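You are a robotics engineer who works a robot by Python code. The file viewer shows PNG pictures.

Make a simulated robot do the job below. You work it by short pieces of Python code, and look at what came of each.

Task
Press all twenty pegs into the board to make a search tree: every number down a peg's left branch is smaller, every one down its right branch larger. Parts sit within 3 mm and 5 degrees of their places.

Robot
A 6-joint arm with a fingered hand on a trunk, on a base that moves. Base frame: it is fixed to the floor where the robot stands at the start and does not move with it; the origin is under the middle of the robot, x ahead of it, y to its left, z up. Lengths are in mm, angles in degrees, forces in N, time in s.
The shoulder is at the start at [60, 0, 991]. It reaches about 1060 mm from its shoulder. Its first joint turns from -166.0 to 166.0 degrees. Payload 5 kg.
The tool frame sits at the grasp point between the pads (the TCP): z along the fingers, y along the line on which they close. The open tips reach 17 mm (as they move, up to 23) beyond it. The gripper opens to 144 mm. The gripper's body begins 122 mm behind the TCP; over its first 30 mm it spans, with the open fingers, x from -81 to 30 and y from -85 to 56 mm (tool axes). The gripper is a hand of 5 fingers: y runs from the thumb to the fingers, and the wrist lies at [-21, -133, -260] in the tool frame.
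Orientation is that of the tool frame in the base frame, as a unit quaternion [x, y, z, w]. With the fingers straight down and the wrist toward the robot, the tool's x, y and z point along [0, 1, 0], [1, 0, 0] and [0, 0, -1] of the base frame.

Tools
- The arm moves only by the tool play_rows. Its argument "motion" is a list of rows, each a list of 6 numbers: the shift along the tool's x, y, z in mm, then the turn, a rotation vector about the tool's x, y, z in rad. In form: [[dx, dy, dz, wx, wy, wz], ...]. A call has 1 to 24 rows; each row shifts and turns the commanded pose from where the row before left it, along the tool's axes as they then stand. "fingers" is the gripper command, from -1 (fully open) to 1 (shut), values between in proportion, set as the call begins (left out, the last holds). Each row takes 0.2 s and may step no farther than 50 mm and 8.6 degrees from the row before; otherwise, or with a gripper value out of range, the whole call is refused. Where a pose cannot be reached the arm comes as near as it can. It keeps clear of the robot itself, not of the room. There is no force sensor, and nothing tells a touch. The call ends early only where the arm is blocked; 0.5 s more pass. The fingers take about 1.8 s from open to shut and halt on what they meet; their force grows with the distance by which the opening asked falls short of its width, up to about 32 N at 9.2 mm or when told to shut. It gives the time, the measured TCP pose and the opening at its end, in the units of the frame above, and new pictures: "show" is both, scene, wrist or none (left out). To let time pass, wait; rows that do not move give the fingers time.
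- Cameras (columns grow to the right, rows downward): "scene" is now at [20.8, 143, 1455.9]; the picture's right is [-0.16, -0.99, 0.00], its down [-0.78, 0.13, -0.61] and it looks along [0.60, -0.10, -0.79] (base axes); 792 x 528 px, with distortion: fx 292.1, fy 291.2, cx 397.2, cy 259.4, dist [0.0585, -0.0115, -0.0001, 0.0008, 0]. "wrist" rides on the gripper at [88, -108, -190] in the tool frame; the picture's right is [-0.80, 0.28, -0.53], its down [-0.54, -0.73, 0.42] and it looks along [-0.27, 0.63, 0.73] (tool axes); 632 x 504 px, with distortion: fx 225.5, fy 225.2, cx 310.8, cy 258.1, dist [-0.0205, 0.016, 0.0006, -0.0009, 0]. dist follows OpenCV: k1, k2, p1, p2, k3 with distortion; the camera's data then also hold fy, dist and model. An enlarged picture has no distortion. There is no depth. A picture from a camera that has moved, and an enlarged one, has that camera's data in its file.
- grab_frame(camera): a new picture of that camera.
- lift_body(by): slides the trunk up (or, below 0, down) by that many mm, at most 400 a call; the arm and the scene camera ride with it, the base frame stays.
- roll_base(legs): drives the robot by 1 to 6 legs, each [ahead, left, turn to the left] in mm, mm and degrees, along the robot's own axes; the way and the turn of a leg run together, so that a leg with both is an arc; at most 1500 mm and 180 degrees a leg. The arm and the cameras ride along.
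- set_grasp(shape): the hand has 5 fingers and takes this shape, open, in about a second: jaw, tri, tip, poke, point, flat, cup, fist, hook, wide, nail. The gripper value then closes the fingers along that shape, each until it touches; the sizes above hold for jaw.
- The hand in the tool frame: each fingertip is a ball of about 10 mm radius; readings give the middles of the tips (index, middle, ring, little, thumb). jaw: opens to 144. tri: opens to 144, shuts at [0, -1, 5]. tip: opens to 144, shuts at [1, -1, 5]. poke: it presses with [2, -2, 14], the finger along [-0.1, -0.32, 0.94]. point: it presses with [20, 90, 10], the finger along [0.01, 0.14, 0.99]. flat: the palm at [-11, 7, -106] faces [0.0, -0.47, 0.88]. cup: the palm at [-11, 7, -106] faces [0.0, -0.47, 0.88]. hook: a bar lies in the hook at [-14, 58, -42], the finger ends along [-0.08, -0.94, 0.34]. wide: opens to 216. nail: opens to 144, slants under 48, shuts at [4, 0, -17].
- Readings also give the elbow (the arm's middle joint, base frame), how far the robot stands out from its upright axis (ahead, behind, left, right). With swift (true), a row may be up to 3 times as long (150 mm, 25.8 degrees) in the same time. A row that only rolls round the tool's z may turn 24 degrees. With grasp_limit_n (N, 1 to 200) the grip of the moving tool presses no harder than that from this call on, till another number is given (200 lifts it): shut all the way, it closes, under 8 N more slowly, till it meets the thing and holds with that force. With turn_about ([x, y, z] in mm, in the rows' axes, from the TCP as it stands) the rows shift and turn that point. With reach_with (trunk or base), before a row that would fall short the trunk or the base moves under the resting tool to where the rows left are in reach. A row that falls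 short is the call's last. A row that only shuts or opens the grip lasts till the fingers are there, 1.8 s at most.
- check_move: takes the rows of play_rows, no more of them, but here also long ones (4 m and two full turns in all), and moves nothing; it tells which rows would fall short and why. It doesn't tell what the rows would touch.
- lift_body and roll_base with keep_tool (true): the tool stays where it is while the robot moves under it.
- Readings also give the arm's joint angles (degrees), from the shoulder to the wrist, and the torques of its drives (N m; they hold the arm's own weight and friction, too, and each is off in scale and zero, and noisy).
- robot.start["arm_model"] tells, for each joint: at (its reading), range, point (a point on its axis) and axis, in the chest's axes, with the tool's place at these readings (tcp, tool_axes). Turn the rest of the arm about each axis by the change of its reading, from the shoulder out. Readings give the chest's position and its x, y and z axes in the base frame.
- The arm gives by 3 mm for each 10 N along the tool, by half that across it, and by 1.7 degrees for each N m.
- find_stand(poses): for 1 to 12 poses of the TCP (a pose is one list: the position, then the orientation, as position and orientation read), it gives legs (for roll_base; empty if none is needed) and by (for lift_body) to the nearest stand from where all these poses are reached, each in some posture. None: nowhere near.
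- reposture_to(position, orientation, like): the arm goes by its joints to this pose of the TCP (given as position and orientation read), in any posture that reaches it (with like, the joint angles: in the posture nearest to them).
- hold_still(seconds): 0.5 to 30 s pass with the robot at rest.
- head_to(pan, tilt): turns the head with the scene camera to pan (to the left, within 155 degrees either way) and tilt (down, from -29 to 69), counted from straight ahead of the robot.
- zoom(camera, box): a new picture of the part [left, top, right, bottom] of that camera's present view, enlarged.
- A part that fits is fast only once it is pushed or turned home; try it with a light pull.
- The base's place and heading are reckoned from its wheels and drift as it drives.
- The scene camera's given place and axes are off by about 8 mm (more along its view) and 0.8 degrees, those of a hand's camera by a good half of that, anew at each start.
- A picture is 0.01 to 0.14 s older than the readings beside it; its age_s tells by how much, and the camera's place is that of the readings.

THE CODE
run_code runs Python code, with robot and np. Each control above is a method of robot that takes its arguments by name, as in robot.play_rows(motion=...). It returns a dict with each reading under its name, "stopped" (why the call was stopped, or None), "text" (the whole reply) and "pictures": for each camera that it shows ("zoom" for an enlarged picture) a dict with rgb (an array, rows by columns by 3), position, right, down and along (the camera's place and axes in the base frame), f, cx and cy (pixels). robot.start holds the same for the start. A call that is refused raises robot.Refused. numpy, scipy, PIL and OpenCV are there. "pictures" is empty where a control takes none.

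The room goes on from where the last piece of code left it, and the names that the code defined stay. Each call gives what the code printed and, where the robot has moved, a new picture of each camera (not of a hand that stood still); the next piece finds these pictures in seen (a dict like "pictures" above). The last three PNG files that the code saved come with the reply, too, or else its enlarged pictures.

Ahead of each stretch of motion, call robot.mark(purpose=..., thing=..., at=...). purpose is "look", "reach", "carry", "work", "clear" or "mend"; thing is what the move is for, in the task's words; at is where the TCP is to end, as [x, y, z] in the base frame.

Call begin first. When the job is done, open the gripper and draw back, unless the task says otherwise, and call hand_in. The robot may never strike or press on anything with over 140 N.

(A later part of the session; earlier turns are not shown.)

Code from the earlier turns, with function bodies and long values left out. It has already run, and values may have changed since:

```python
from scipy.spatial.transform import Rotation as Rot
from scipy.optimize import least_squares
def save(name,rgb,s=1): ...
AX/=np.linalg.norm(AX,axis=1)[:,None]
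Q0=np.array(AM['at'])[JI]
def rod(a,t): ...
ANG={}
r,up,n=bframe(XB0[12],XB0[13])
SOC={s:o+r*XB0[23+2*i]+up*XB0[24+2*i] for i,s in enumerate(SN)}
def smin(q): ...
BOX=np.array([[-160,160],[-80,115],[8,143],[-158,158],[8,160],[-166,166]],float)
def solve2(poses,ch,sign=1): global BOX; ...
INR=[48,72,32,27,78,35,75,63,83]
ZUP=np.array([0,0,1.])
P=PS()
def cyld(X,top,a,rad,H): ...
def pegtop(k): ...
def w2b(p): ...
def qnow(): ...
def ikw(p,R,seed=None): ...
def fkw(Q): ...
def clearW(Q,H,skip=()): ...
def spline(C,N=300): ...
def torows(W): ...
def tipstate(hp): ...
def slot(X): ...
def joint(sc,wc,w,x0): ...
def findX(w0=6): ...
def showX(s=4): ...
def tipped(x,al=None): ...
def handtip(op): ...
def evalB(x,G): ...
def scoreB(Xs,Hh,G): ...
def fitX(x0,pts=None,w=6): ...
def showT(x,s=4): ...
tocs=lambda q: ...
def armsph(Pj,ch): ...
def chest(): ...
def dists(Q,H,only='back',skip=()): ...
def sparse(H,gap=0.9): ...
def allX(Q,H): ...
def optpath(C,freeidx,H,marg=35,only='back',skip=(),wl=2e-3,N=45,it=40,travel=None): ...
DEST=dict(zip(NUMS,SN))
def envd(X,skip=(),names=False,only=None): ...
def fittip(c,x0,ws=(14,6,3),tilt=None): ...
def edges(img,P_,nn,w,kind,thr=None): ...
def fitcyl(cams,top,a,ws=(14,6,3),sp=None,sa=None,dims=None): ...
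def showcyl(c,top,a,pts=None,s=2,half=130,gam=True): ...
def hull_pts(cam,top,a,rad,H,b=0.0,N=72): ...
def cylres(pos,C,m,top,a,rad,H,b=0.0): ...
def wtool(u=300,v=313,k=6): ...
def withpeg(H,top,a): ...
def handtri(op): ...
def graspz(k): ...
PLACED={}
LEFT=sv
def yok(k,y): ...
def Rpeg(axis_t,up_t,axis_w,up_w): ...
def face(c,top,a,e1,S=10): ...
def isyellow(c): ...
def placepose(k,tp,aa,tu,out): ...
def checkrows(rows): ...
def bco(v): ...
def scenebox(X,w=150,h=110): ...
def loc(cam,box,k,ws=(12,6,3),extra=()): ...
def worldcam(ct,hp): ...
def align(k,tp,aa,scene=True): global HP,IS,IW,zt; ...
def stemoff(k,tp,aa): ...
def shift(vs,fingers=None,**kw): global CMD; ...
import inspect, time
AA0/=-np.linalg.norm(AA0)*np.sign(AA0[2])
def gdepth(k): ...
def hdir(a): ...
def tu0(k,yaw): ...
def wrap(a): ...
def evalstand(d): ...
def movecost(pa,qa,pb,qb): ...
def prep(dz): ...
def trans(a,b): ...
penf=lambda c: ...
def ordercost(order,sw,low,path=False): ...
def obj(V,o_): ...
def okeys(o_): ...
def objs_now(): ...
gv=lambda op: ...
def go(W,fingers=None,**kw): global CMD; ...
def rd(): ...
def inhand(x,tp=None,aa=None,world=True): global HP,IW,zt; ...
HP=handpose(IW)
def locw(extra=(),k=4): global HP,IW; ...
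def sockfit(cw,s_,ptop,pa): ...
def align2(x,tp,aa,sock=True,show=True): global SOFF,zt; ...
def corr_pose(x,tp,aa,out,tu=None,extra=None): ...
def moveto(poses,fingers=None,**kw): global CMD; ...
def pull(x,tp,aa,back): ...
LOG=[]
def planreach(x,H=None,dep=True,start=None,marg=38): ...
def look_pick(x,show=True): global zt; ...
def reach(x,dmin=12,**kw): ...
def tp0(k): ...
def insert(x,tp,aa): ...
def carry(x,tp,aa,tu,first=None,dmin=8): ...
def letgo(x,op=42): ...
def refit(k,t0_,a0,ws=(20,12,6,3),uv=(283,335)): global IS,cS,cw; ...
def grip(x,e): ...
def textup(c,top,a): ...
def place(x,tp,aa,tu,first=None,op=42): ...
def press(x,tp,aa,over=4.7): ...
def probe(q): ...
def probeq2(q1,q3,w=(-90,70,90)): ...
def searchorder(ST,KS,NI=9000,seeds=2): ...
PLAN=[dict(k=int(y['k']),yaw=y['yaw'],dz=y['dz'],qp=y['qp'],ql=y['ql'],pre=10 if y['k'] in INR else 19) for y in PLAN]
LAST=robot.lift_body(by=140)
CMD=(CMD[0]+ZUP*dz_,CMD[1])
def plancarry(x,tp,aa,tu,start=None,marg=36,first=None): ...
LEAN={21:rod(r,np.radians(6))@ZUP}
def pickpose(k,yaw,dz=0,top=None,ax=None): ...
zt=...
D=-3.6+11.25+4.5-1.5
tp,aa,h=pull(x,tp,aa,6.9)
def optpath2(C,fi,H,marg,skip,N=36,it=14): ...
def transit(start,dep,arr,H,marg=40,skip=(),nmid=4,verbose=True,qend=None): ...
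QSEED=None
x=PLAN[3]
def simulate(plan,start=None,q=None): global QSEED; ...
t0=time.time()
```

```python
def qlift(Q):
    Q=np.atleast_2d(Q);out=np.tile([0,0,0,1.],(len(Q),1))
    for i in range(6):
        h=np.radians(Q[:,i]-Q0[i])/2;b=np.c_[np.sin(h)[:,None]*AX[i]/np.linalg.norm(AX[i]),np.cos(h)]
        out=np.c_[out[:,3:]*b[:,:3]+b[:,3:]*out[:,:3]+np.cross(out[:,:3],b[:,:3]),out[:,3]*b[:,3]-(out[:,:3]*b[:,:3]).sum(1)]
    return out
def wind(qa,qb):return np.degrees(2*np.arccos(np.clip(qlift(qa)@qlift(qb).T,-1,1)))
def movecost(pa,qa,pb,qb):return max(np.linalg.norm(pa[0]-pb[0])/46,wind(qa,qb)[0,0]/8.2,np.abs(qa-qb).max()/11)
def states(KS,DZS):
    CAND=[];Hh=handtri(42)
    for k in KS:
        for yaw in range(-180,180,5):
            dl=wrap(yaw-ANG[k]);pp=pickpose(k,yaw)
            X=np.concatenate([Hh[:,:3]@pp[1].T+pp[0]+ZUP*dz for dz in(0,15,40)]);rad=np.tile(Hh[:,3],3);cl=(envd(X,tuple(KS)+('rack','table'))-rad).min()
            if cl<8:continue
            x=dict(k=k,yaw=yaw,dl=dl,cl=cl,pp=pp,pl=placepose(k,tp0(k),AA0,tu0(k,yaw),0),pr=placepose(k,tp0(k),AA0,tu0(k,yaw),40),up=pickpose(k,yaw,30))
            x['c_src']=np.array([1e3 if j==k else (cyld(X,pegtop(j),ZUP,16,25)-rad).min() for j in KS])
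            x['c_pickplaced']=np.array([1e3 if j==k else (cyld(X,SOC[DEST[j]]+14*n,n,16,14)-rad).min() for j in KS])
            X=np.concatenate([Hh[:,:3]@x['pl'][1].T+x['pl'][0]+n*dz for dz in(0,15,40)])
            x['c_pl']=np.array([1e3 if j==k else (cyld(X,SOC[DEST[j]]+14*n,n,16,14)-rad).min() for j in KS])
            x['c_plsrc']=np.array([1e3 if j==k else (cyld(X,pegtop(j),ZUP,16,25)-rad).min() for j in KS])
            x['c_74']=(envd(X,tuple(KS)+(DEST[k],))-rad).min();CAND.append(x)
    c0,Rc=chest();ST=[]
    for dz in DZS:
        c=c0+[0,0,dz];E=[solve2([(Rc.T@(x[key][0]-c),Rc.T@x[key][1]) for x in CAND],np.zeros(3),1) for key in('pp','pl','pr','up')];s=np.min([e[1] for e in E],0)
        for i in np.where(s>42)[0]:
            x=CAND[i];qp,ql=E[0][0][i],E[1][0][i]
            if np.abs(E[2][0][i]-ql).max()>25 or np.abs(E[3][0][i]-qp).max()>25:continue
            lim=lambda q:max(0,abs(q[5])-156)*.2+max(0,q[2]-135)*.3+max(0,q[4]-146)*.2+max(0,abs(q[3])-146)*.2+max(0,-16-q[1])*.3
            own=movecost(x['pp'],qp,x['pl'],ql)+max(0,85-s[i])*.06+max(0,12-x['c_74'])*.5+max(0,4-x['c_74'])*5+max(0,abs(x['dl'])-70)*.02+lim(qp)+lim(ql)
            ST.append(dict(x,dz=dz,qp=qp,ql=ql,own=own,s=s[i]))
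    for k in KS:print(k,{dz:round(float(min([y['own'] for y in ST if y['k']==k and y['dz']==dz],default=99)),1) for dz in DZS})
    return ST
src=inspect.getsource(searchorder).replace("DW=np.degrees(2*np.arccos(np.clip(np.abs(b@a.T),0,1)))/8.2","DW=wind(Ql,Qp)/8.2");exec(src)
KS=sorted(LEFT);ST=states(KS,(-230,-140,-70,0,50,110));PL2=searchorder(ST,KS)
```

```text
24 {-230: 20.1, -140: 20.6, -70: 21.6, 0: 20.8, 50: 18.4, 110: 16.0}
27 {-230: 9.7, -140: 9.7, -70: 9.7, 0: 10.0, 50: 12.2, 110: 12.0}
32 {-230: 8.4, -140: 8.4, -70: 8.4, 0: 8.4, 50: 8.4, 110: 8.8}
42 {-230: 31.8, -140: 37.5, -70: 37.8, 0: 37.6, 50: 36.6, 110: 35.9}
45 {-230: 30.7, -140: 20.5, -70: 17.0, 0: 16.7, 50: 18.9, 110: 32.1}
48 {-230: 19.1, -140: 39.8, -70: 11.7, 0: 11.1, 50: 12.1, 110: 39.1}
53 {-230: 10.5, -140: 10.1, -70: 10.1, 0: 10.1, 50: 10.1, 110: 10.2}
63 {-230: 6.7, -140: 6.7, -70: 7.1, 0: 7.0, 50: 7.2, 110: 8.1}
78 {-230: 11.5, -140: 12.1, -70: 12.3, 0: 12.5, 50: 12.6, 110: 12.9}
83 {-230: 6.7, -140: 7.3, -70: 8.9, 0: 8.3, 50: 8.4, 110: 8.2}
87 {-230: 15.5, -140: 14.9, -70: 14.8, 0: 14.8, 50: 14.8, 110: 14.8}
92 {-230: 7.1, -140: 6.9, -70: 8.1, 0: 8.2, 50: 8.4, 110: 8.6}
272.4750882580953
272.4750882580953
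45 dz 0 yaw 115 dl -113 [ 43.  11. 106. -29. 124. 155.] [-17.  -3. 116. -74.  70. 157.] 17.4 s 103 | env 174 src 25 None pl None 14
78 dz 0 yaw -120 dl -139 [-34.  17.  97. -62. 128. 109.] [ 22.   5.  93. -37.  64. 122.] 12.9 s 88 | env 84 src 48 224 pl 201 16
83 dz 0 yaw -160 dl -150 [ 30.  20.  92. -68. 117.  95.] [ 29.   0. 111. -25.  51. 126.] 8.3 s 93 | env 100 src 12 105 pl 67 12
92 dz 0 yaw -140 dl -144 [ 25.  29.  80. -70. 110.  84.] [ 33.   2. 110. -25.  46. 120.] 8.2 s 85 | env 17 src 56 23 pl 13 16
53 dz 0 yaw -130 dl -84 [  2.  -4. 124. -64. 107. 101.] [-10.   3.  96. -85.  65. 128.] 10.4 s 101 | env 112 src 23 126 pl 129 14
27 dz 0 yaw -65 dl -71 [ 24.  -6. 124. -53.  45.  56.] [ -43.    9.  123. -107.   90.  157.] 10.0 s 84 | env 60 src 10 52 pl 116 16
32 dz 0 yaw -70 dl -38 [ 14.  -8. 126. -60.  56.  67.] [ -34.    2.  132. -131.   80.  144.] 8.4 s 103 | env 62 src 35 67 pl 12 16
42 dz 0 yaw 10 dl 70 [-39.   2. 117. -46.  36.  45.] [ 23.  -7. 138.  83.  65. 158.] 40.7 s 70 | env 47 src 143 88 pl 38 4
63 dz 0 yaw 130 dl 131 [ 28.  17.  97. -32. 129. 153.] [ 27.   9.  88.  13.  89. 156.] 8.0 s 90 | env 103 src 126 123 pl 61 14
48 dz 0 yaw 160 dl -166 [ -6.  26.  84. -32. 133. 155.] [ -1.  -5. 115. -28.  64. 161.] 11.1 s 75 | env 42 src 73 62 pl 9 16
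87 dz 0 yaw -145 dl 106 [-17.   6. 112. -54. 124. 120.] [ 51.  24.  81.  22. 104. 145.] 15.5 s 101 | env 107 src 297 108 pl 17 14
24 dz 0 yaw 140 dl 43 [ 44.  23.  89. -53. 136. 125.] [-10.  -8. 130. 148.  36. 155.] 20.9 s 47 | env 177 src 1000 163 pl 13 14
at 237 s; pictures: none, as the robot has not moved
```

```python
B0=BOX.copy();BOX[:]=[[-200,200],[-90,120],[0,175],[-260,260],[-20,170],[-260,260]]
seed=np.array([-15,-5,128,-78,64,166.])
for dl in(-110,-90,-70,-50,-30,-15,0):
    pl=placepose(42,tp0(42),AA0,tu0(42,ANG[42]+dl),10);seed,s=ikw(*pl,seed);pp=pickpose(42,ANG[42]+dl);qp,sp=ikw(*pp,[-48,20,80,-60,120,100]);print(dl,seed.round(),round(s),qp.round(),round(sp))
BOX[:]=B0
best=[]
for la in(0,6,10,14):
  for az in(range(0,360,30) if la else [0]):
    LEAN[42]=rod(hdir(az),np.radians(la))@ZUP;C_=[]
    for yaw in range(-180,0,5):
        pp=pickpose(42,yaw);a_=pp[1].T@ZUP;tu_=pp[1].T@hdir(ANG[42]);C_.append((yaw,pp,placepose(42,tp0(42),a_,tu_,0),placepose(42,tp0(42),a_,tu_,35),a_))
    c0,Rc=chest();E=[solve2([(Rc.T@(y[j][0]-c0),Rc.T@y[j][1]) for y in C_],np.zeros(3),1) for j in(1,2,3)];s=np.min([e[1] for e in E],0)
    for i in np.where(s>40)[0]:
        w_=wind(E[0][0][i],E[1][0][i])[0,0]
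        if w_<150:best.append((la,az,C_[i][0],round(w_),round(s[i]),E[0][0][i].round(),E[1][0][i].round(),E[2][0][i].round(),np.degrees(C_[i][4][:2]).round()))
LEAN.pop(42);print(len(best))
for b in best[:25]:print(b)
```

```text
-110 [-23.  -5. 126. -79.  71. 167.] 119 [-30.  49.  49. -65. 169. 122.] 15
-90 [-25.  -5. 133. -96.  72. 165.] 118 [ -53.  120.    0. -172.  170. -260.] 0
-70 [ -25.   -5.  140. -114.   74.  164.] 113 [ -51.  120.    0. -135.  169. -260.] 0
-50 [ -22.   -6.  147. -134.   74.  162.] 103 [-42.  42.  60. -79. 148.  88.] 45
-30 [ -16.   -7.  152. -157.   74.  159.] 89 [-45.  35.  71. -73. 128.  89.] 71
-15 [  -8.   -8.  155. -176.   74.  158.] 81 [-47.  29.  80. -70. 115.  87.] 87
0 [   1.   -9.  156. -196.   72.  157.] 77 [-48.  24.  88. -68. 101.  85.] 100
68
(6, 0, -180, 77, 49, array([-26.,  44.,  57., -37., 147., 146.]), array([-18.,  -3., 119., -64.,  69., 157.]), array([-19.,  -9., 122., -64.,  73., 154.]), array([-7.,  2.]))
(6, 0, -175, 77, 42, array([-27.,  45.,  55., -42., 151., 139.]), array([-19.,  -4., 121., -68.,  69., 157.]), array([-20.,  -9., 124., -68.,  73., 154.]), array([-7.,  2.]))
(6, 0, -125, 77, 41, array([-37.,  42.,  58., -69., 150.,  97.]), array([ -22.,   -8.,  140., -113.,   65.,  158.]), array([ -24.,  -14.,  143., -109.,   66.,  153.]), array([-5., -3.]))
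(6, 300, -180, 77, 61, array([-28.,  40.,  61., -33., 137., 155.]), array([-17.,  -7., 125., -65.,  61., 164.]), array([-19., -13., 127., -65.,  65., 161.]), array([-4., -3.]))
(6, 300, -175, 77, 56, array([-29.,  41.,  60., -38., 140., 149.]), array([-18.,  -7., 126., -70.,  61., 165.]), array([-20., -13., 129., -69.,  65., 161.]), array([-4., -3.]))
(6, 300, -170, 77, 52, array([-30.,  42.,  58., -43., 143., 143.]), array([-19.,  -7., 128., -75.,  61., 165.]), array([-21., -13., 130., -74.,  65., 162.]), array([-3., -4.]))
(6, 300, -165, 77, 48, array([-31.,  42.,  57., -47., 146., 137.]), array([-20.,  -7., 130., -80.,  61., 166.]), array([-22., -13., 132., -78.,  65., 162.]), array([-3., -4.]))
(6, 330, -180, 77, 58, array([-27.,  41.,  60., -33., 140., 151.]), array([-17.,  -5., 122., -63.,  65., 159.]), array([-18., -11., 124., -63.,  68., 156.]), array([-6., -1.]))
(6, 330, -175, 77, 53, array([-28.,  42.,  58., -38., 143., 145.]), array([-18.,  -6., 124., -68.,  64., 160.]), array([-20., -11., 126., -67.,  68., 157.]), array([-6., -1.]))
(6, 330, -170, 77, 48, array([-29.,  43.,  57., -43., 146., 139.]), array([-19.,  -6., 125., -72.,  64., 160.]), array([-21., -12., 128., -72.,  68., 157.]), array([-6., -2.]))
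(6, 330, -165, 77, 44, array([-30.,  43.,  56., -47., 149., 133.]), array([-20.,  -6., 127., -77.,  64., 160.]), array([-21., -12., 130., -76.,  67., 157.]), array([-5., -2.]))
(6, 330, -160, 77, 41, array([-31.,  44.,  56., -52., 151., 127.]), array([-20.,  -7., 129., -81.,  63., 161.]), array([-22., -12., 131., -80.,  67., 157.]), array([-5., -3.]))
(6, 330, -135, 77, 42, array([-36.,  42.,  58., -65., 149., 108.]), array([ -21.,   -8.,  138., -106.,   62.,  163.]), array([ -24.,  -15.,  141., -103.,   65.,  158.]), array([-3., -4.]))
(6, 330, -130, 77, 46, array([-37.,  41.,  59., -65., 147., 106.]), array([ -21.,   -8.,  140., -111.,   62.,  164.]), array([ -23.,  -15.,  143., -107.,   64.,  158.]), array([-2., -4.]))
(10, 0, -180, 77, 55, array([-25.,  42.,  60., -31., 143., 146.]), array([-16.,  -3., 117., -60.,  70., 150.]), array([-17.,  -8., 120., -60.,  74., 147.]), array([-11.,   2.]))
(10, 0, -175, 77, 50, array([-26.,  43.,  58., -36., 146., 140.]), array([-17.,  -4., 119., -64.,  69., 150.]), array([-19.,  -9., 122., -64.,  73., 147.]), array([-11.,   1.]))
(10, 0, -170, 77, 46, array([-27.,  43.,  57., -41., 149., 134.]), array([-18.,  -4., 121., -68.,  68., 150.]), array([-19., -10., 123., -67.,  72., 147.]), array([-11.,   0.]))
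(10, 0, -165, 77, 42, array([-28.,  44.,  56., -45., 151., 128.]), array([-19.,  -5., 123., -72.,  67., 150.]), array([-20., -10., 125., -71.,  71., 147.]), array([-11.,  -1.]))
(10, 0, -140, 77, 40, array([-33.,  43.,  57., -60., 151., 107.]), array([-21.,  -8., 133., -93.,  62., 152.]), array([-23., -14., 135., -90.,  65., 147.]), array([-9., -4.]))
(10, 0, -135, 77, 43, array([-34.,  42.,  58., -60., 149., 105.]), array([-21.,  -8., 135., -97.,  61., 152.]), array([-23., -15., 137., -94.,  64., 147.]), array([-8., -5.]))
(10, 0, -130, 77, 47, array([-35.,  41.,  59., -61., 146., 103.]), array([ -20.,   -9.,  137., -102.,   60.,  153.]), array([-23., -15., 139., -99.,  63., 147.]), array([-8., -6.]))
(10, 0, -125, 77, 51, array([-36.,  40.,  61., -61., 143., 101.]), array([ -20.,   -9.,  139., -107.,   59.,  153.]), array([ -22.,  -16.,  141., -103.,   61.,  148.]), array([-7., -6.]))
(10, 30, -115, 77, 43, array([-37.,  42.,  58., -70., 149.,  86.]), array([ -22.,   -8.,  140., -115.,   65.,  148.]), array([ -24.,  -14.,  142., -111.,   66.,  143.]), array([-9., -4.]))
(10, 300, -180, 77, 72, array([-28.,  36.,  67., -27., 128., 159.]), array([-14.,  -9., 126., -61.,  55., 160.]), array([-16., -15., 128., -60.,  59., 157.]), array([-6., -7.]))
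(10, 300, -175, 77, 69, array([-29.,  37.,  65., -31., 130., 154.]), array([-15.,  -9., 128., -66.,  55., 162.]), array([-17., -15., 130., -65.,  59., 158.]), array([-5., -7.]))
at 237 s; pictures: none, as the robot has not moved
```

```python
def aa0(k,yaw):return pickpose(k,yaw)[1].T@ZUP
def leanscan(k):
    best=[]
    for la in(0,6):
      for az in(range(0,360,30) if la else [0]):
        LEAN[k]=rod(hdir(az),np.radians(la))@ZUP;C_=[]
        for yaw in range(-180,180,5):
            pp=pickpose(k,yaw);a_=pp[1].T@ZUP;tu_=pp[1].T@hdir(ANG[k]);C_.append((yaw,pp,placepose(k,tp0(k),a_,tu_,0),placepose(k,tp0(k),a_,tu_,35)))
        c0,Rc=chest();E=[solve2([(Rc.T@(y[j][0]-c0),Rc.T@y[j][1]) for y in C_],np.zeros(3),1) for j in(1,2,3)];s=np.min([e[1] for e in E],0)
        lim=lambda q:max(0,abs(q[5])-156)*.2+max(0,q[2]-135)*.3+max(0,q[4]-146)*.2+max(0,abs(q[3])-146)*.2+max(0,-16-q[1])*.3
        for i in np.where(s>40)[0]:
            qp,ql=E[0][0][i],E[1][0][i];best.append((round(movecost(C_[i][1],qp,C_[i][2],ql)+lim(qp)+lim(ql)+max(0,85-s[i])*.06,1),la,az,C_[i][0],round(wind(qp,ql)[0,0]),round(s[i]),qp.round(),ql.round()))
    LEAN.pop(k);best.sort(key=lambda b:b[0])
    for b in best[:6]:print(k,b)
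    return best
b24=leanscan(24);b42=leanscan(42)
```

```text
24 (np.float64(16.4), 6, 120, -75, 112, 88, array([ 33., -18., 136., -61.,  50.,  57.]), array([-19.,  14.,  77., -32.,  91., 165.]))
24 (np.float64(16.9), 6, 90, -65, 112, 74, array([ 38., -19., 135., -46.,  43.,  37.]), array([-22.,  12.,  81., -39.,  87., 165.]))
24 (np.float64(17.0), 6, 120, -70, 112, 79, array([ 35., -19., 137., -57.,  45.,  50.]), array([-20.,  14.,  77., -36.,  92., 163.]))
24 (np.float64(17.4), 6, 90, -60, 112, 67, array([ 40., -19., 136., -40.,  39.,  27.]), array([-23.,  12.,  82., -42.,  87., 163.]))
24 (np.float64(17.5), 6, 90, -55, 112, 61, array([ 43., -20., 136., -32.,  36.,  16.]), array([-24.,  12.,  82., -46.,  88., 161.]))
24 (np.float64(17.6), 6, 120, -65, 112, 71, array([ 37., -20., 138., -52.,  41.,  43.]), array([-21.,  14.,  77., -40.,  93., 161.]))
42 (np.float64(11.3), 6, 0, 175, 77, 55, array([-25.,  43.,  58., -31., 143., 153.]), array([-17.,  -3., 118., -60.,  70., 157.]))
42 (np.float64(11.5), 6, 330, 175, 77, 63, array([-26.,  40.,  62., -28., 136., 158.]), array([-16.,  -5., 120., -59.,  65., 159.]))
42 (np.float64(11.6), 6, 0, 170, 77, 61, array([-24.,  42.,  60., -26., 139., 159.]), array([-15.,  -3., 116., -56.,  70., 157.]))
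42 (np.float64(11.6), 6, 330, -180, 77, 58, array([-27.,  41.,  60., -33., 140., 151.]), array([-17.,  -5., 122., -63.,  65., 159.]))
42 (np.float64(11.9), 6, 0, -180, 77, 49, array([-26.,  44.,  57., -37., 147., 146.]), array([-18.,  -3., 119., -64.,  69., 157.]))
42 (np.float64(12.0), 6, 330, -175, 77, 53, array([-28.,  42.,  58., -38., 143., 145.]), array([-18.,  -6., 124., -68.,  64., 160.]))
at 237 s; pictures: none, as the robot has not moved
```

```python
LEAN[42]=rod(hdir(345),np.radians(6))@ZUP;LEAN[24]=rod(hdir(105),np.radians(7))@ZUP
exec(inspect.getsource(states).replace('AA0','aa0(k,yaw)'))
exec(inspect.getsource(simulate).replace('AA0',"aa0(k,x['yaw'])"))
ST=states(KS,(0,));PL2=searchorder(ST,KS)
PLAN=[dict(k=int(y['k']),yaw=y['yaw'],dz=y['dz'],qp=y['qp'],ql=y['ql'],pre=10 if y['k'] in INR else 19) for y in PL2]
simulate(PLAN)
```

```text
24 {0: 17.7}
27 {0: 10.0}
32 {0: 8.4}
42 {0: 26.8}
45 {0: 16.7}
48 {0: 11.1}
53 {0: 10.1}
63 {0: 7.0}
78 {0: 12.5}
83 {0: 8.3}
87 {0: 14.8}
92 {0: 8.2}
247.8336188679552
247.8336188679552
45 dz 0 yaw 115 dl -113 [ 43.  11. 106. -29. 124. 155.] [-17.  -3. 116. -74.  70. 157.] 17.4 s 103 | env 174 src 25 None pl None 14
53 dz 0 yaw -115 dl -69 [ -0. -10. 129. -65.  99.  95.] [ -9.   0. 103. -96.  56. 130.] 10.1 s 93 | env 127 src 32 128 pl 134 14
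27 dz 0 yaw -65 dl -71 [ 24.  -6. 124. -53.  45.  56.] [ -43.    9.  123. -107.   90.  157.] 10.0 s 84 | env 60 src 10 145 pl 116 16
78 dz 0 yaw -85 dl -104 [-41.   7. 110. -65. 109.  97.] [ 19.  -2. 110. -62.  39. 132.] 13.1 s 69 | env 135 src 32 130 pl 189 16
24 dz 0 yaw -75 dl -172 [ 33. -16. 135. -59.  52.  54.] [-18.  12.  79. -30.  88. 165.] 17.7 s 92 | env 177 src 13 218 pl 62 13
42 dz 0 yaw 170 dl -130 [-24.  40.  62. -24. 135. 161.] [-15.  -4. 118. -55.  68. 157.] 26.8 s 57 | env 44 src 177 32 pl 37 2
87 dz 0 yaw -125 dl 126 [-23.   2. 117. -59. 118. 111.] [ 47.  23.  78.  11. 102. 136.] 15.9 s 94 | env 126 src 67 131 pl 45 14
63 dz 0 yaw 135 dl 136 [ 27.  17.  96. -35. 131. 149.] [ 26.   9.  87.   9.  90. 155.] 8.0 s 87 | env 106 src 29 119 pl 61 15
48 dz 0 yaw 160 dl -166 [ -6.  26.  84. -32. 133. 155.] [ -1.  -5. 115. -28.  64. 161.] 11.1 s 75 | env 42 src 253 62 pl 9 16
83 dz 0 yaw -160 dl -150 [ 30.  20.  92. -68. 117.  95.] [ 29.   0. 111. -25.  51. 126.] 8.3 s 93 | env 100 src 45 89 pl 26 12
92 dz 0 yaw -140 dl -144 [ 25.  29.  80. -70. 110.  84.] [ 33.   2. 110. -25.  46. 120.] 8.2 s 85 | env 17 src 99 23 pl 10 16
32 dz 0 yaw -130 dl -98 [ 11.  14. 100. -67. 107.  92.] [-35.   8. 108. -87.  87. 156.] 8.9 s 107 | env 37 src 1000 27 pl 31 16
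reach 45 rows 13 clear [20. 45. 53. 61. 53. 51. 44. 41. 37. 35. 33. 43. 53. 38.] min 20.2 own 11.4 smin 95 q [ 42.  -2. 125.  51.  84. 155.] [ 43.   9. 105. -31. 128. 154.] qmax [ 47.   9. 126.  51. 136. 159.]
carry 45 rows 22 clear [13. 43. 40. 36. 36. 45. 54. 67. 78. 63. 53. 53. 51. 35.] min 26.7 smin 100 qmin [-18. -10. 103. -74.  72. 151.] qmax [ 43.  10. 119. -31. 132. 156.]
     at home: clear [15.] ['RLL'] [[12.0, 32.0, -0.0]]
reach 53 rows 12 clear [21. 42. 47. 53. 67. 78. 82. 71. 58. 45. 39. 44. 53. 33.] min 21.2 own 11.4 smin 119 q [-18.  -7. 118. -74.  73. 154.] [ -0. -11. 128. -66. 102.  92.] qmax [ 18.  14. 128.  74. 108. 154.]
carry 53 rows 16 clear [ 13.  35.  44.  60.  85. 103.  91.  80.  69.  65.  67.  61.  58.  35.] min 26.7 smin 96 qmin [-12. -16. 105. -95.  57.  89.] qmax [ -0.  -3. 128. -66. 105. 129.]
     at home: clear [94.7] ['LR'] [[2.0, -39.0, -20.0]]
reach 27 rows 14 clear [21. 40. 49. 56. 49. 47. 54. 49. 46. 53. 50. 57. 57. 24.] min 15.9 own 6.9 smin 89 q [ -9.  -4. 105. -94.  58. 127.] [ 24.  -7. 124. -53.  46.  54.] qmax [ 24.  13. 124.  94.  58. 127.]
carry 27 rows 17 clear [ 1. 44. 65. 73. 67. 53. 47. 57. 53. 46. 50. 50. 54. 35.] min 25.7 smin 86 qmin [ -46.  -20.  121. -106.   47.   50.] qmax [ 24.   7. 130. -52.  93. 156.]
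     at home: clear [19.9] ['cheek'] [[0.0, -31.0, 4.0]]
reach 78 rows 12 clear [23. 45. 47. 46. 51. 56. 55. 54. 50. 44. 43. 49. 58. 31.] min 19.3 own 6.9 smin 112 q [ -45.    5.  125. -106.   92.  154.] [-41.   6. 109. -66. 110.  96.] qmax [ 48.   6. 126. 106. 117. 154.]
carry 78 rows 17 clear [  1.  48.  73.  92. 107.  94.  81.  71.  59.  49.  36.  45.  57.  35.] min 25.9 smin 70 qmin [-41. -15. 107. -71.  39.  90.] qmax [ 20.   6. 117. -59. 115. 130.]
     at home: clear [24.1] ['cheek'] [[-13.0, 31.0, 6.0]]
reach 24 rows 14 clear [ 23.  45.  55.  69.  78.  91. 100.  98.  82.  66.  54.  52.  49.  25.] min 19.8 own 11.4 smin 70 q [ 20.  -6. 112. -60.  40. 127.] [ 32. -18. 133. -58.  54.  50.] qmax [ 32.  20. 133.  60.  59. 127.]
carry 24 rows 20 clear [13. 36. 46. 52. 48. 59. 78. 85. 78. 63. 59. 54. 56. 33.] min 26.1 smin 94 qmin [-20. -21.  81. -58.  54.  48.] qmax [ 33.  10. 133. -31.  94. 166.]
     at home: clear [16.1] ['LLL'] [[-13.0, 34.0, 0.0]]
reach 42 rows 12 clear [21. 38. 35. 32. 35. 32. 33. 37. 46. 51. 49. 56. 66. 46.] min 21.1 own 11.6 smin 48 q [-19.   8.  82. -31.  90. 166.] [-24.  40.  61. -26. 139. 160.] qmax [ 24.  40.  82.  35. 149. 166.]
carry 42 rows 15 clear [13. 44. 37. 33. 37. 44. 36. 32. 31. 34. 44. 49. 55. 34.] min 26.3 smin 56 qmin [-25. -10.  59. -56.  70. 154.] qmax [-16.  40. 120. -26. 143. 160.]
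     at home: clear [2.3] ['LRRR'] [[12.0, 31.0, 5.0]]
reach 87 rows 12 clear [21. 43. 49. 52. 50. 50. 51. 51. 48. 42. 39. 49. 57. 29.] min 19.4 own 11.4 smin 109 q [-16.  -8. 120. -56.  71. 156.] [-23.   1. 115. -61. 122. 108.] qmax [ 23.  11. 121.  67. 129. 156.]
carry 87 rows 21 clear [10. 39. 56. 64. 69. 66. 63. 70. 74. 61. 48. 59. 58. 35.] min 26.1 smin 97 qmin [-23.  -7.  80. -63. 104. 104.] qmax [ 49.  20. 116.  10. 128. 135.]
     at home: clear [17.3] ['RRRL'] [[12.0, 31.0, 5.0]]
reach 63 rows 12 clear [21. 40. 42. 42. 52. 67. 67. 63. 59. 55. 49. 50. 58. 31.] min 19.4 own 6.9 smin 77 q [ 49.  19.  80.   9. 105. 135.] [ 26.  17.  96. -36. 132. 148.] qmax [ 49.  19.  96.  43. 143. 148.]
carry 63 rows 13 clear [  1.  48.  83. 103. 108.  93.  81.  74.  70.  55.  43.  43.  51.  34.] min 25.7 smin 80 qmin [ 27.   3.  88. -41.  91. 143.] qmax [ 28.  17.  95.   9. 141. 154.]
     at home: clear [14.6] ['RLL'] [[12.0, 32.0, -0.0]]
reach 48 rows 13 clear [23. 39. 37. 35. 34. 37. 38. 39. 41. 34. 35. 52. 67. 32.] min 19.9 own 6.9 smin 67 q [ 27.   5.  89.   8.  92. 154.] [ -6.  25.  84. -33. 135. 155.] qmax [ 28.  25.  89.  41. 145. 155.]
carry 48 rows 14 clear [ 1. 46. 76. 87. 81. 67. 59. 57. 51. 42. 35. 37. 39. 25.] min 19.1 smin 73 qmin [ -6. -12.  81. -39.  66. 150.] qmax [ -1.  25. 117. -29. 142. 161.]
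     at home: clear [9.3] ['LRR'] [[1.0, -35.0, -8.0]]
reach 83 rows 13 clear [23. 42. 46. 41. 44. 45. 41. 42. 45. 42. 38. 48. 59. 31.] min 19.3 own 6.9 smin 90 q [ -1. -10. 117. -29.  67. 160.] [ 30.  20.  92. -68. 118.  93.] qmax [ 30.  20. 117.  72. 125. 160.]
carry 83 rows 14 clear [ 1. 46. 76. 88. 83. 73. 67. 68. 70. 65. 60. 59. 57. 35.] min 25.3 smin 92 qmin [ 29.  -6.  89. -71.  52.  88.] qmax [ 31.  20. 114. -25. 123. 124.]
     at home: clear [12.3] ['RRRR'] [[12.0, 31.0, 5.0]]
reach 92 rows 12 clear [23. 42. 39. 32. 32. 34. 37. 37. 36. 35. 36. 40. 43. 32.] min 22.8 own 12.7 smin 83 q [ 30.  -4. 113. -24.  53. 123.] [ 25.  28.  79. -72. 113.  81.] qmax [ 31.  28. 114.  74. 117. 123.]
carry 92 rows 13 clear [ 3. 45. 54. 57. 54. 49. 47. 48. 47. 43. 40. 43. 42. 25.] min 19.5 smin 84 qmin [ 25.  -4.  77. -73.  47.  78.] qmax [ 36.  28. 113. -24. 115. 118.]
     at home: clear [10.1] ['RRR'] [[1.0, -35.0, -8.0]]
reach 32 rows 12 clear [23. 42. 38. 33. 33. 37. 43. 50. 50. 43. 40. 49. 59. 31.] min 19.3 own 6.9 smin 89 q [ 35.  -2. 112. -24.  48. 116.] [ 11.  13. 100. -68. 108.  91.] qmax [ 35.  13. 113.  70. 113. 116.]
carry 32 rows 15 clear [ 1. 48. 79. 81. 70. 60. 49. 46. 43. 38. 46. 52. 55. 35.] min 25.8 smin 106 qmin [-38.  -2.  97. -88.  89.  87.] qmax [ 11.  13. 111. -68. 114. 155.]
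     at home: clear [15.5] ['LLL'] [[1.0, -35.0, -8.0]]
rows 348
at 237 s; pictures: none, as the robot has not moved
```

```python
BOX[5]=[-169,169];POFF=np.array([1.1,-1.0,2.4]);BOFF=np.array([1.0,2.5,1.0])
def inhand(x,tp=None,aa=None):
    global zt
    k=x['k'];zt=wtool();tp=tp0(k) if tp is None else tp;a0=HP[1].T@obj(P.v,('p',k))[1];aa=a0 if aa is None else aa
    tp,aa,inf=fitcyl([zt],tp,aa,ws=(14,6,3),sa=2);tu,ti=textup(zt,tp,aa)
    t0_=tu0(k,x['yaw']);da=None if tu is None else np.degrees(np.arctan2(np.cross(t0_,tu)@aa,t0_@tu))
    print('held',tp.round(2),'tilt',np.degrees(aa-a0)[:2].round(1),inf['n'],inf['med'],'text',None if da is None else round(da,1),ti,'| open',LAST['opening'])
    assert np.linalg.norm(tp-tp0(k))<4 and np.degrees(np.linalg.norm(aa-a0))<8,'badly held'
    save('a.png',showcyl(zt,tp,aa,inf['pts'][0],.8,200,False));return tp,aa,tu
def grip(x,e):
    k=x['k'];rack=k in INR or k==92;ez=e[2]-.5
    if abs(ez)>13:shift([np.array([e[0],e[1],ez*.25]),np.array([0,0,ez*.45]),np.array([0,0,ez*.3])])
    else:shift([np.array([e[0],e[1],ez*.6]),np.array([0,0,ez*.4])])
    e=look_pick(x,False)
    assert np.hypot(e[0],e[1])<2.2 and abs(e[2])<2.4,'off centre'
    if np.hypot(e[0],e[1])>(1.2 if rack else .8) or (rack and e[2]<-1.2):shift([e*[1,1,.7],np.zeros(3)],1,grasp_limit_n=15 if rack else 4)
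    else:shift([np.zeros(3)],1,grasp_limit_n=15 if rack else 4)
    tp,aa,tu=inhand(x);t0_=tu0(k,x['yaw'])
    if tu is None or tu@t0_<np.cos(np.radians(10)):tu=t0_
    return tp,aa,tu
def press(x,tp,aa,over=4.5):
    k=x['k'];so=bco(stemoff(k,tp,aa));assert np.hypot(*so[:2])<1.0 and so[2]<-3.0,'not in the hole'
    free=np.mean([bco(l[3][0]-l[2][0])[2] for l in LOG[-2:]]);now=bco(HP[0]-CMD[0])[2]
    D=so[2]+11.25+over-(now-free);b=over+1.8
    shift([-n*D*.45,-n*D*.35,-n*D*.17,-n*D*.03,n*b*.55,n*b*.45]);tp,aa,_=align2(x,tp,aa,sock=False,show=False);LOG.append((k,'pull',CMD,HP,rd()))
    h=(HP[0]+HP[1]@tp-SOC[DEST[k]])@n-14.05;print('height over home under a light pull',round(h,2));return tp,aa,h
x=PLAN[0];e=reach(x);tp,aa,tu=grip(x,e);place(x,tp,aa,tu)
```

```text
reach 45 rows 13 clear [20. 45. 53. 61. 53. 50. 44. 40. 36. 35. 32. 42. 52. 38.] min 20.2 own 11.4 smin 95 q [ 42.  -2. 125.  51.  84. 155.] [ 43.  10. 105. -31. 127. 154.] qmax [ 47.  10. 126.  51. 136. 159.]
wrist (np.float64(0.13), 8) sd [0.12 0.14 0.27] hand-cmd [-1.46 -0.46  2.68] | peg-map [ 0.11 -0.2   0.24] [114] 0.12 | TO GO [  2.71  -0.58 -19.28] | open 41.6
wrist (np.float64(0.15), 7) sd [0.12 0.13 0.26] hand-cmd [-1.35  1.16  1.87] | peg-map [ 0.09 -0.13  0.1 ] [127] 0.13 | TO GO [-0.14 -1.63  1.31] | open 41.6
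held [-1.24 -1.51 -0.13] tilt [-1.1 -1.5] [94] 0.14 text -0.8 (8.97, 0.14, [0.5, 4.46]) | open 24.4
carry 45 rows 22 clear [11. 41. 39. 36. 36. 43. 52. 65. 76. 61. 52. 52. 48. 32.] min 26.0 smin 101 qmin [-17. -10. 102. -73.  70. 151.] qmax [ 43.  10. 119. -30. 131. 154.]
open 21.4
wrist (np.float64(0.14), 21) sd [0.06 0.06 0.09] hand-cmd [2.01 2.57 1.64] | held [-1.29 -0.97  0.38] [-1.2 -0.1] [88] 0.14 | STEM [ 1.93 -0.75  7.14] head [ 1.49 -0.19 18.43] tilt [-1.   1.3] text 0.9
socket seen at [ 0.   -0.05] (26, 0.18)
wrist (np.float64(0.14), 22) sd [0.06 0.05 0.09] hand-cmd [2.   2.27 2.54] | held [-1.27 -0.94  0.07] [-1.8  0.4] [90] 0.15 | STEM [-0.06  0.06 -5.74] head [ 0.03 -0.29  5.55] tilt [ 0.2 -0.8] text 0.4
socket seen at [ 0.07 -0.1 ] (17, 0.2)
wrist (np.float64(0.13), 22) sd [0.05 0.05 0.09] hand-cmd [1.64 2.36 0.34] | held [-0.94 -0.65  0.07] [-1.1  0.5] [94] 0.14 | STEM [ -0.17   0.03 -11.21] head [ 0.06 -0.01  0.09] tilt [ 0.5 -0.1] text 0.3
height over home under a light pull 0.04
hand-cmd [0.95 1.38 0.67] FREE PEG 45 off [-0.18 -0.08  0.05] tilt [-0.2 -0.2] [120] text 0.7 (8.99, 0.14, [0.52, 4.43])
at 253 s; pictures: scene, wrist, a.png
```

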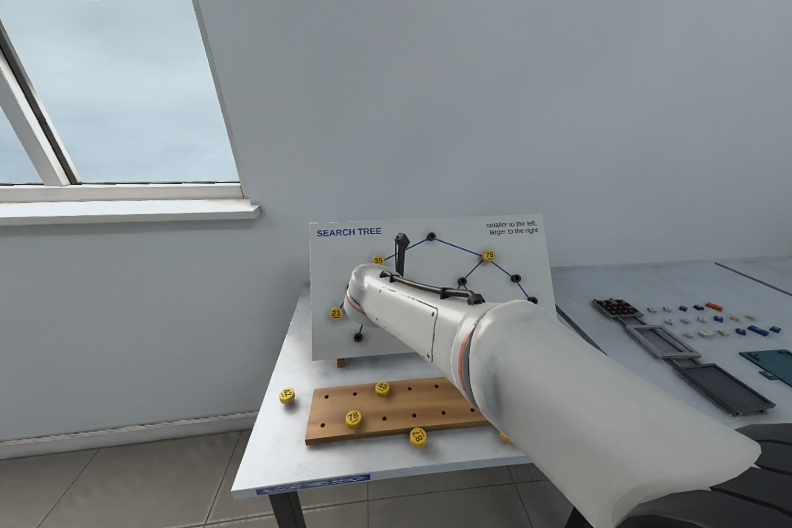

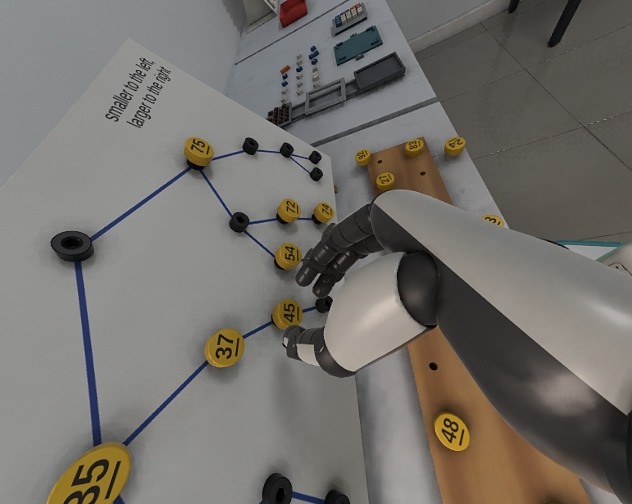

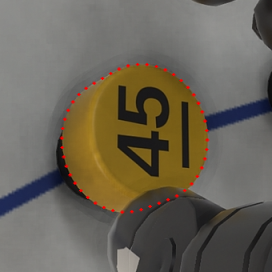

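```python
POFF=np.array([.3,-.8,2.4])
x=PLAN[1];e=reach(x);tp,aa,tu=grip(x,e);place(x,tp,aa,tu)
```

```text
reach 53 rows 12 clear [21. 42. 48. 54. 65. 76. 80. 69. 56. 43. 37. 43. 52. 32.] min 20.6 own 11.4 smin 116 q [-17.  -9. 120. -73.  69. 155.] [ -0. -12. 128. -66. 102.  92.] qmax [ 18.  15. 128.  73. 108. 155.]
wrist (np.float64(0.12), 15) sd [0.09 0.11 0.2 ] hand-cmd [ 1.4  -0.39  2.27] | peg-map [0.08 0.14 0.15] [126] 0.13 | TO GO [ -1.12  -0.32 -18.86] | open 43.2
wrist (np.float64(0.12), 14) sd [0.09 0.11 0.19] hand-cmd [ 0.87 -0.74  2.85] | peg-map [0.14 0.14 0.19] [127] 0.18 | TO GO [ 0.55  0.33 -0.09] | open 43.2
held [-0.25 -0.51  0.66] tilt [-0.3  0.3] [92] 0.12 text 0.1 (8.88, 0.19, [0.54, 4.47]) | open 26.1
carry 53 rows 16 clear [ 10.  35.  45.  63.  88. 104.  91.  80.  69.  66.  67.  61.  58.  34.] min 26.0 smin 97 qmin [-12. -17. 105. -95.  58.  89.] qmax [ -0.  -2. 128. -66. 105. 129.]
open 23.5
wrist (np.float64(0.12), 10) sd [0.2  0.23 0.34] hand-cmd [2.99 2.98 2.79] | held [-0.31  0.62  0.44] [-0.1  2.8] [91] 0.16 | STEM [3.31 0.32 9.07] head [ 3.06  0.84 20.36] tilt [-0.6  1.2] text 0.3
socket seen at None None
wrist (np.float64(0.13), 8) sd [0.21 0.24 0.33] hand-cmd [2.73 2.66 3.69] | held [-0.29  0.81  0.01] [-0.2  2.3] [91] 0.11 | STEM [-0.03 -0.03 -5.61] head [-0.11 -0.24  5.69] tilt [-0.2 -0.5] text 0.4
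socket seen at None None
wrist (np.float64(0.14), 8) sd [0.21 0.24 0.33] hand-cmd [2.63 2.96 1.06] | held [-0.41  1.08 -0.02] [0.9 2.7] [92] 0.15 | STEM [  0.14  -0.29 -11.58] head [ 0.08  0.04 -0.29] tilt [-0.1  0.7] text 0.9
height over home under a light pull -0.34
hand-cmd [0.67 2.72 1.75] FREE PEG 53 off [ 0.09 -0.17 -0.49] tilt [-0.6  0.2] [125] text 1.0 (8.94, 0.24, [0.52, 4.44])
at 266 s; pictures: scene, wrist, a.png
```

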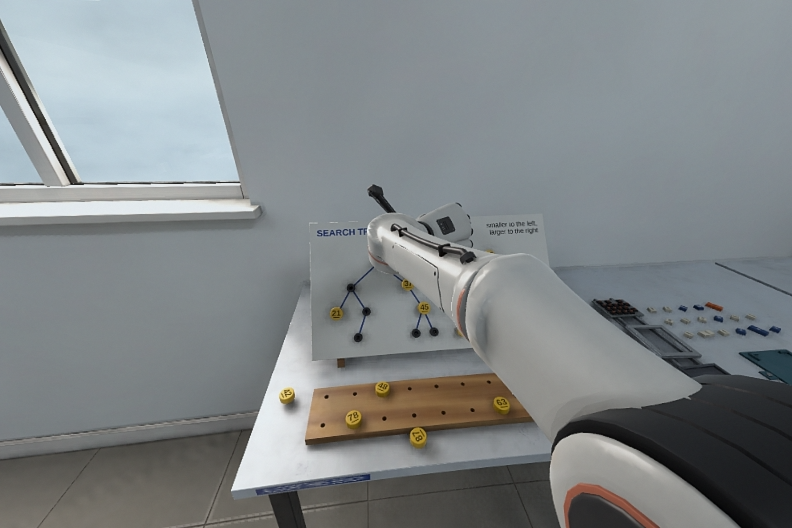

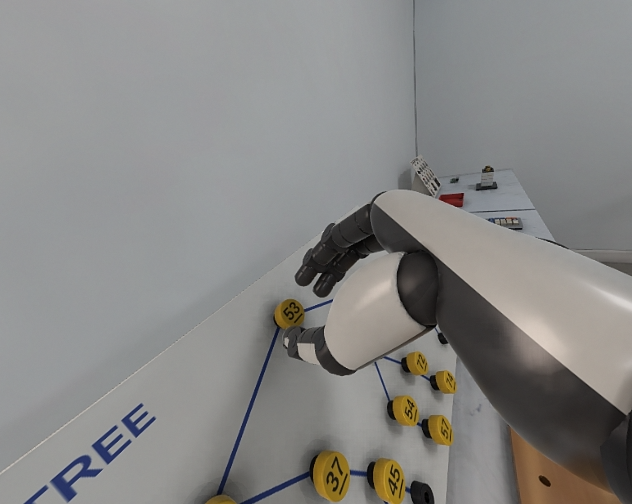

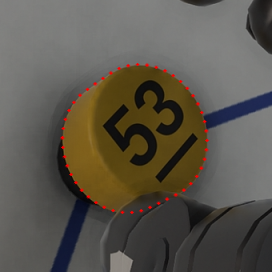

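```python
BOFF=np.array([1.4,2.8,1.3])
x=PLAN[2];e=reach(x);tp,aa,tu=grip(x,e);place(x,tp,aa,tu)
```

```text
reach 27 rows 14 clear [19. 39. 47. 55. 50. 47. 54. 47. 44. 52. 49. 56. 57. 24.] min 15.4 own 6.9 smin 89 q [-10.  -4. 107. -96.  58. 130.] [ 24.  -7. 124. -53.  46.  54.] qmax [ 24.  13. 124.  96.  58. 130.]
wrist (np.float64(0.17), 12) sd [0.07 0.07 0.09] hand-cmd [ 0.25 -0.07  0.45] | peg-map [0.04 0.4  0.6 ] [120] 0.14 | TO GO [-0.   -0.77 -8.05] | open 41.3
wrist (np.float64(0.15), 11) sd [0.06 0.08 0.09] hand-cmd [-0.06 -0.11  1.15] | peg-map [0.08 0.38 0.54] [113] 0.13 | TO GO [ 0.34  0.05 -0.2 ] | open 44.0
held [-0.65 -1.45  3.37] tilt [-0.1  0.2] [80] 0.11 text 2.0 (8.82, 0.07, [0.51, 4.45]) | open 21.0
carry 27 rows 17 clear [-0. 45. 73. 82. 75. 58. 51. 60. 55. 48. 52. 50. 53. 34.] min 25.4 smin 86 qmin [ -46.  -21.  121. -105.   47.   50.] qmax [ 24.   7. 129. -52.  94. 156.]
open 19.0
wrist (np.float64(0.18), 20) sd [0.08 0.08 0.1 ] hand-cmd [2.06 2.83 0.98] | held [-0.55 -0.3   3.62] [0.2 2.7] [85] 0.1 | STEM [ 1.81 -0.1   6.47] head [ 1.74  0.47 17.77] tilt [-0.2  1.3] text 1.7
socket seen at [-0.22 -0.13] (17, 0.29)
wrist (np.float64(0.19), 21) sd [0.08 0.07 0.1 ] hand-cmd [1.52 3.14 2.37] | held [-0.52 -0.08  3.67] [1.1 2.6] [84] 0.14 | STEM [-0.05 -0.12 -5.57] head [-0.31  0.38  5.72] tilt [-0.6  1.1] text 2.2
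socket seen at None None
wrist (np.float64(0.18), 21) sd [0.08 0.07 0.1 ] hand-cmd [1.92 3.13 0.1 ] | held [-0.88 -0.25  4.09] [-0.1  2.8] [89] 0.14 | STEM [  0.1   -0.04 -11.46] head [ 0.05 -0.02 -0.16] tilt [-0.1  0. ] text 2.5
height over home under a light pull -0.21
hand-cmd [2.76 2.64 0.5 ] FREE PEG 27 off [-0.07 -0.12 -0.18] tilt [-0.6 -0.1] [115] text 2.2 (8.86, 0.81, [0.52, 4.17])
at 282 s; pictures: scene, wrist, a.png
```

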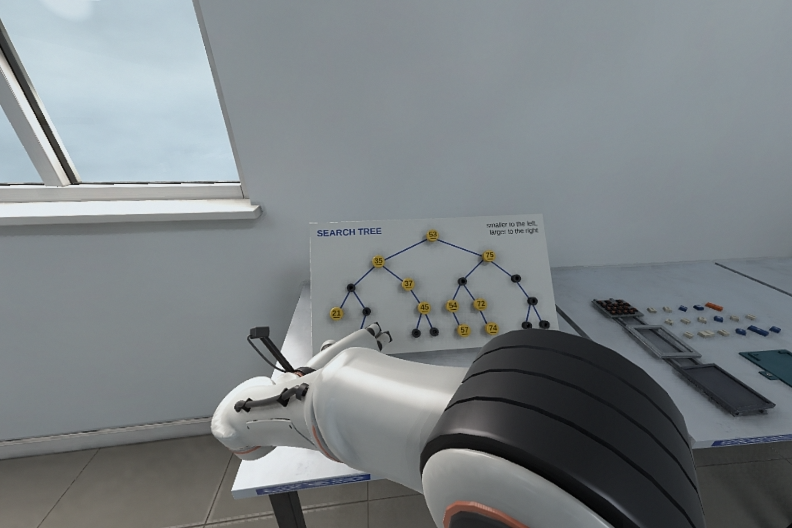

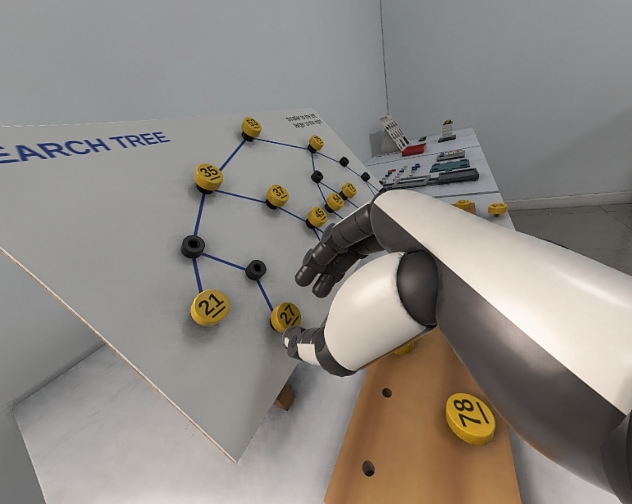

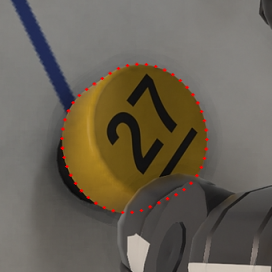

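```python
TU=None
def carry(x,tp,aa,tu,first=None,dmin=8):
    global TU
    k=x['k'];W,d,sm=plancarry(x,tp,aa,tu,first=first);rack=k in INR or k==92
    assert d[3:].min()>dmin and sm>25 and len(W)<26,'path'
    robot.mark(purpose='carry',thing='peg %d'%k,at=w2b(placepose(k,tp,aa,tu,0)[0]).round().tolist())
    go(W) if rack else go(W,1,grasp_limit_n=15)
    LEFT.discard(k);print('open',LAST['opening']);assert 15<LAST['opening']<29,'grip'
    tp,aa,TU=align2(x,tp,aa);LOG.append((k,'pre',CMD,HP,rd()))
    if TU is not None and (HP[1]@TU)@up<np.cos(np.radians(6)):TU=None
    return tp,aa
def insert(x,tp,aa):
    k=x['k'];so=bco(stemoff(k,tp,aa));assert np.hypot(*so[:2])<6 and 3<so[2]<12 and (SOFF is None or np.hypot(*SOFF)<1),'far off'
    robot.mark(purpose='work',thing='peg %d'%k,at=w2b(corr_pose(x,tp,aa,0)[0]).round().tolist())
    moveto([corr_pose(x,tp,aa,o_,TU) for o_ in(14.5,12.5,9.5,4.3)])
    tp,aa,_=align2(x,tp,aa);LOG.append((k,'in',CMD,HP,rd()));return tp,aa
POFF=np.array([.8,-.6,1.8])
x=PLAN[3];e=reach(x);tp,aa,tu=grip(x,e);place(x,tp,aa,tu)
```

```text
reach 78 rows 12 clear [24. 46. 48. 47. 52. 55. 54. 53. 50. 44. 42. 49. 58. 30.] min 19.0 own 6.9 smin 112 q [ -46.    6.  125. -106.   94.  157.] [-41.   6. 109. -66. 110.  96.] qmax [ 48.   6. 126. 106. 117. 157.]
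wrist (np.float64(0.15), 32) sd [0.05 0.08 0.13] hand-cmd [ 0.66 -0.12  0.95] | peg-map [-0.06 -0.01 -0.01] [129] 0.19 | TO GO [ 0.07 -0.47 -9.15] | open 41.2
wrist (np.float64(0.14), 30) sd [0.05 0.08 0.13] hand-cmd [ 1.93 -1.13  2.35] | peg-map [0.02 0.11 0.27] [121] 0.22 | TO GO [-1.3   0.94 -0.89] | open 41.3
held [-0.95 -0.08  4.24] tilt [-0.1  0.1] [97] 0.2 text -0.5 (9.0, 0.12, [0.52, 4.48]) | open 23.1
carry 78 rows 18 clear [ -2.  53.  93. 119. 129. 105.  88.  76.  65.  54.  38.  45.  56.  34.] min 24.9 smin 70 qmin [-41. -16. 107. -73.  39.  89.] qmax [ 20.   6. 117. -60. 116. 131.]
open 19.4
wrist (np.float64(0.24), 5) sd [0.08 0.14 0.27] hand-cmd [2.69 1.85 1.03] | held [-0.82  0.17  3.8 ] [-0.6  2.7] [73] 0.13 | STEM [ 1.53 -1.09  7.17] head [ 1.57 -0.88 18.47] tilt [0.1 0.5] text -0.8
socket seen at [-0.04 -0.01] (22, 0.1)
wrist (np.float64(0.21), 5) sd [0.08 0.14 0.26] hand-cmd [2.19 1.53 2.99] | held [-0.7   0.56  3.68] [-0.7  3. ] [83] 0.24 | STEM [-0.27 -0.25 -4.85] head [-0.1  -0.29  6.45] tilt [ 0.4 -0.1] text -0.4
socket seen at [ 0.04 -0.04] (20, 0.1)
wrist (np.float64(0.17), 4) sd [0.07 0.14 0.25] hand-cmd [2.06 1.55 0.26] | held [-0.58  0.47  3.8 ] [-0.9  2. ] [80] 0.13 | STEM [  0.05  -0.   -11.32] head [-0.29 -0.13 -0.03] tilt [-0.8 -0.3] text -2.1
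height over home under a light pull -0.08
hand-cmd [0.01 1.37 0.76] FREE PEG 78 off [-0.32 -0.21 -0.21] tilt [-0.9 -0.2] [122] text -1.4 (8.95, 0.16, [0.53, 4.45])
at 295 s; pictures: scene, wrist, a.png
```

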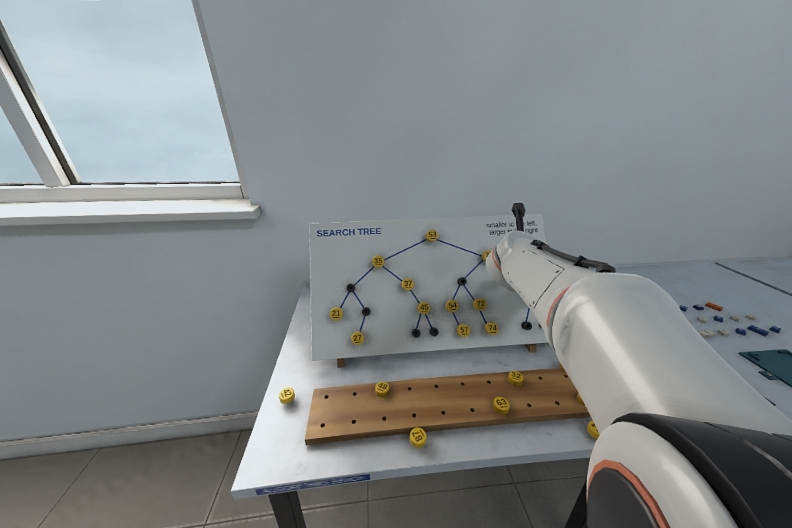

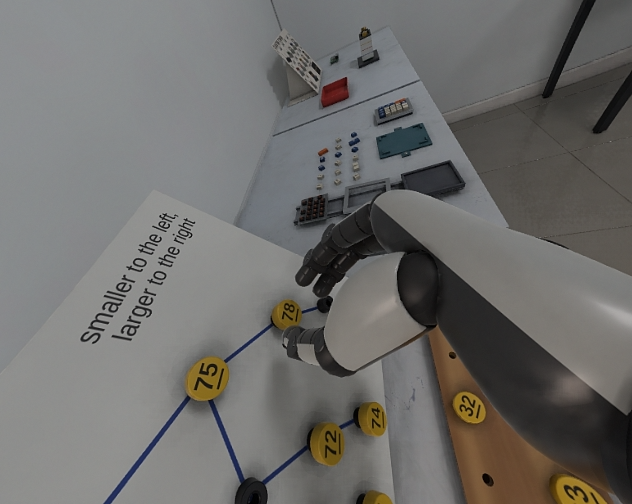

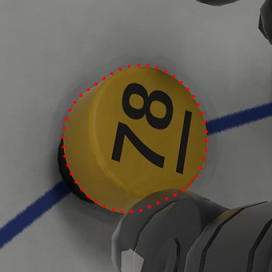

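```python
exec(inspect.getsource(grip).replace("ez=e[2]-.5","ez=e[2]-(1.0 if rack else .3)"))
x=PLAN[4];e=reach(x);tp,aa,tu=grip(x,e)
W,d,sm=plancarry(x,tp,aa,tu);print(robot.check_move(motion=torows(W)[:24])['text'][:200],ikw(*placepose(24,tp,aa,tu,-4),x['ql']))
```

```text
reach 24 rows 14 clear [ 24.  46.  56.  69.  78.  91. 101.  98.  82.  65.  53.  52.  49.  25.] min 19.5 own 11.4 smin 68 q [ 19.  -7. 114. -63.  39. 131.] [ 33. -18. 133. -58.  54.  50.] qmax [ 33.  20. 133.  63.  59. 131.]
wrist (np.float64(0.16), 10) sd [0.07 0.12 0.19] hand-cmd [ 0.16 -0.93  0.2 ] | peg-map [-0.04  0.17  0.16] [126] 0.1 | TO GO [  0.54   0.39 -17.4 ] | open 41.5
wrist (np.float64(0.15), 9) sd [0.07 0.11 0.18] hand-cmd [0.26 0.07 0.84] | peg-map [0.02 0.25 0.25] [140] 0.13 | TO GO [-0.08 -1.   -0.34] | open 41.5
held [-0.94 -1.15  0.1 ] tilt [1.5 1.7] [80] 0.14 text 4.8 (8.95, -0.14, [0.53, 4.47]) | open 22.0
carry 24 rows 20 clear [13. 36. 46. 51. 48. 57. 76. 85. 79. 64. 61. 54. 55. 31.] min 25.6 smin 93 qmin [-19. -21.  80. -58.  54.  48.] qmax [ 33.  10. 134. -29.  95. 169.]
every row is in reach
fingertips at the last pose, as now bent (base frame): [[575.0, 216.0, 982.0], [573.0, 242.0, 982.0], [521.0, 257.0, 1062.0], [513.0, 272.0, 1069.0], [601.0, 230.0, 1018.0]] (array([-17.49,  13.21,  78.  , -28.02,  88.98, 168.1 ]), np.float64(90.64704211313034))
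at 302 s; pictures: scene, wrist, a.png
```

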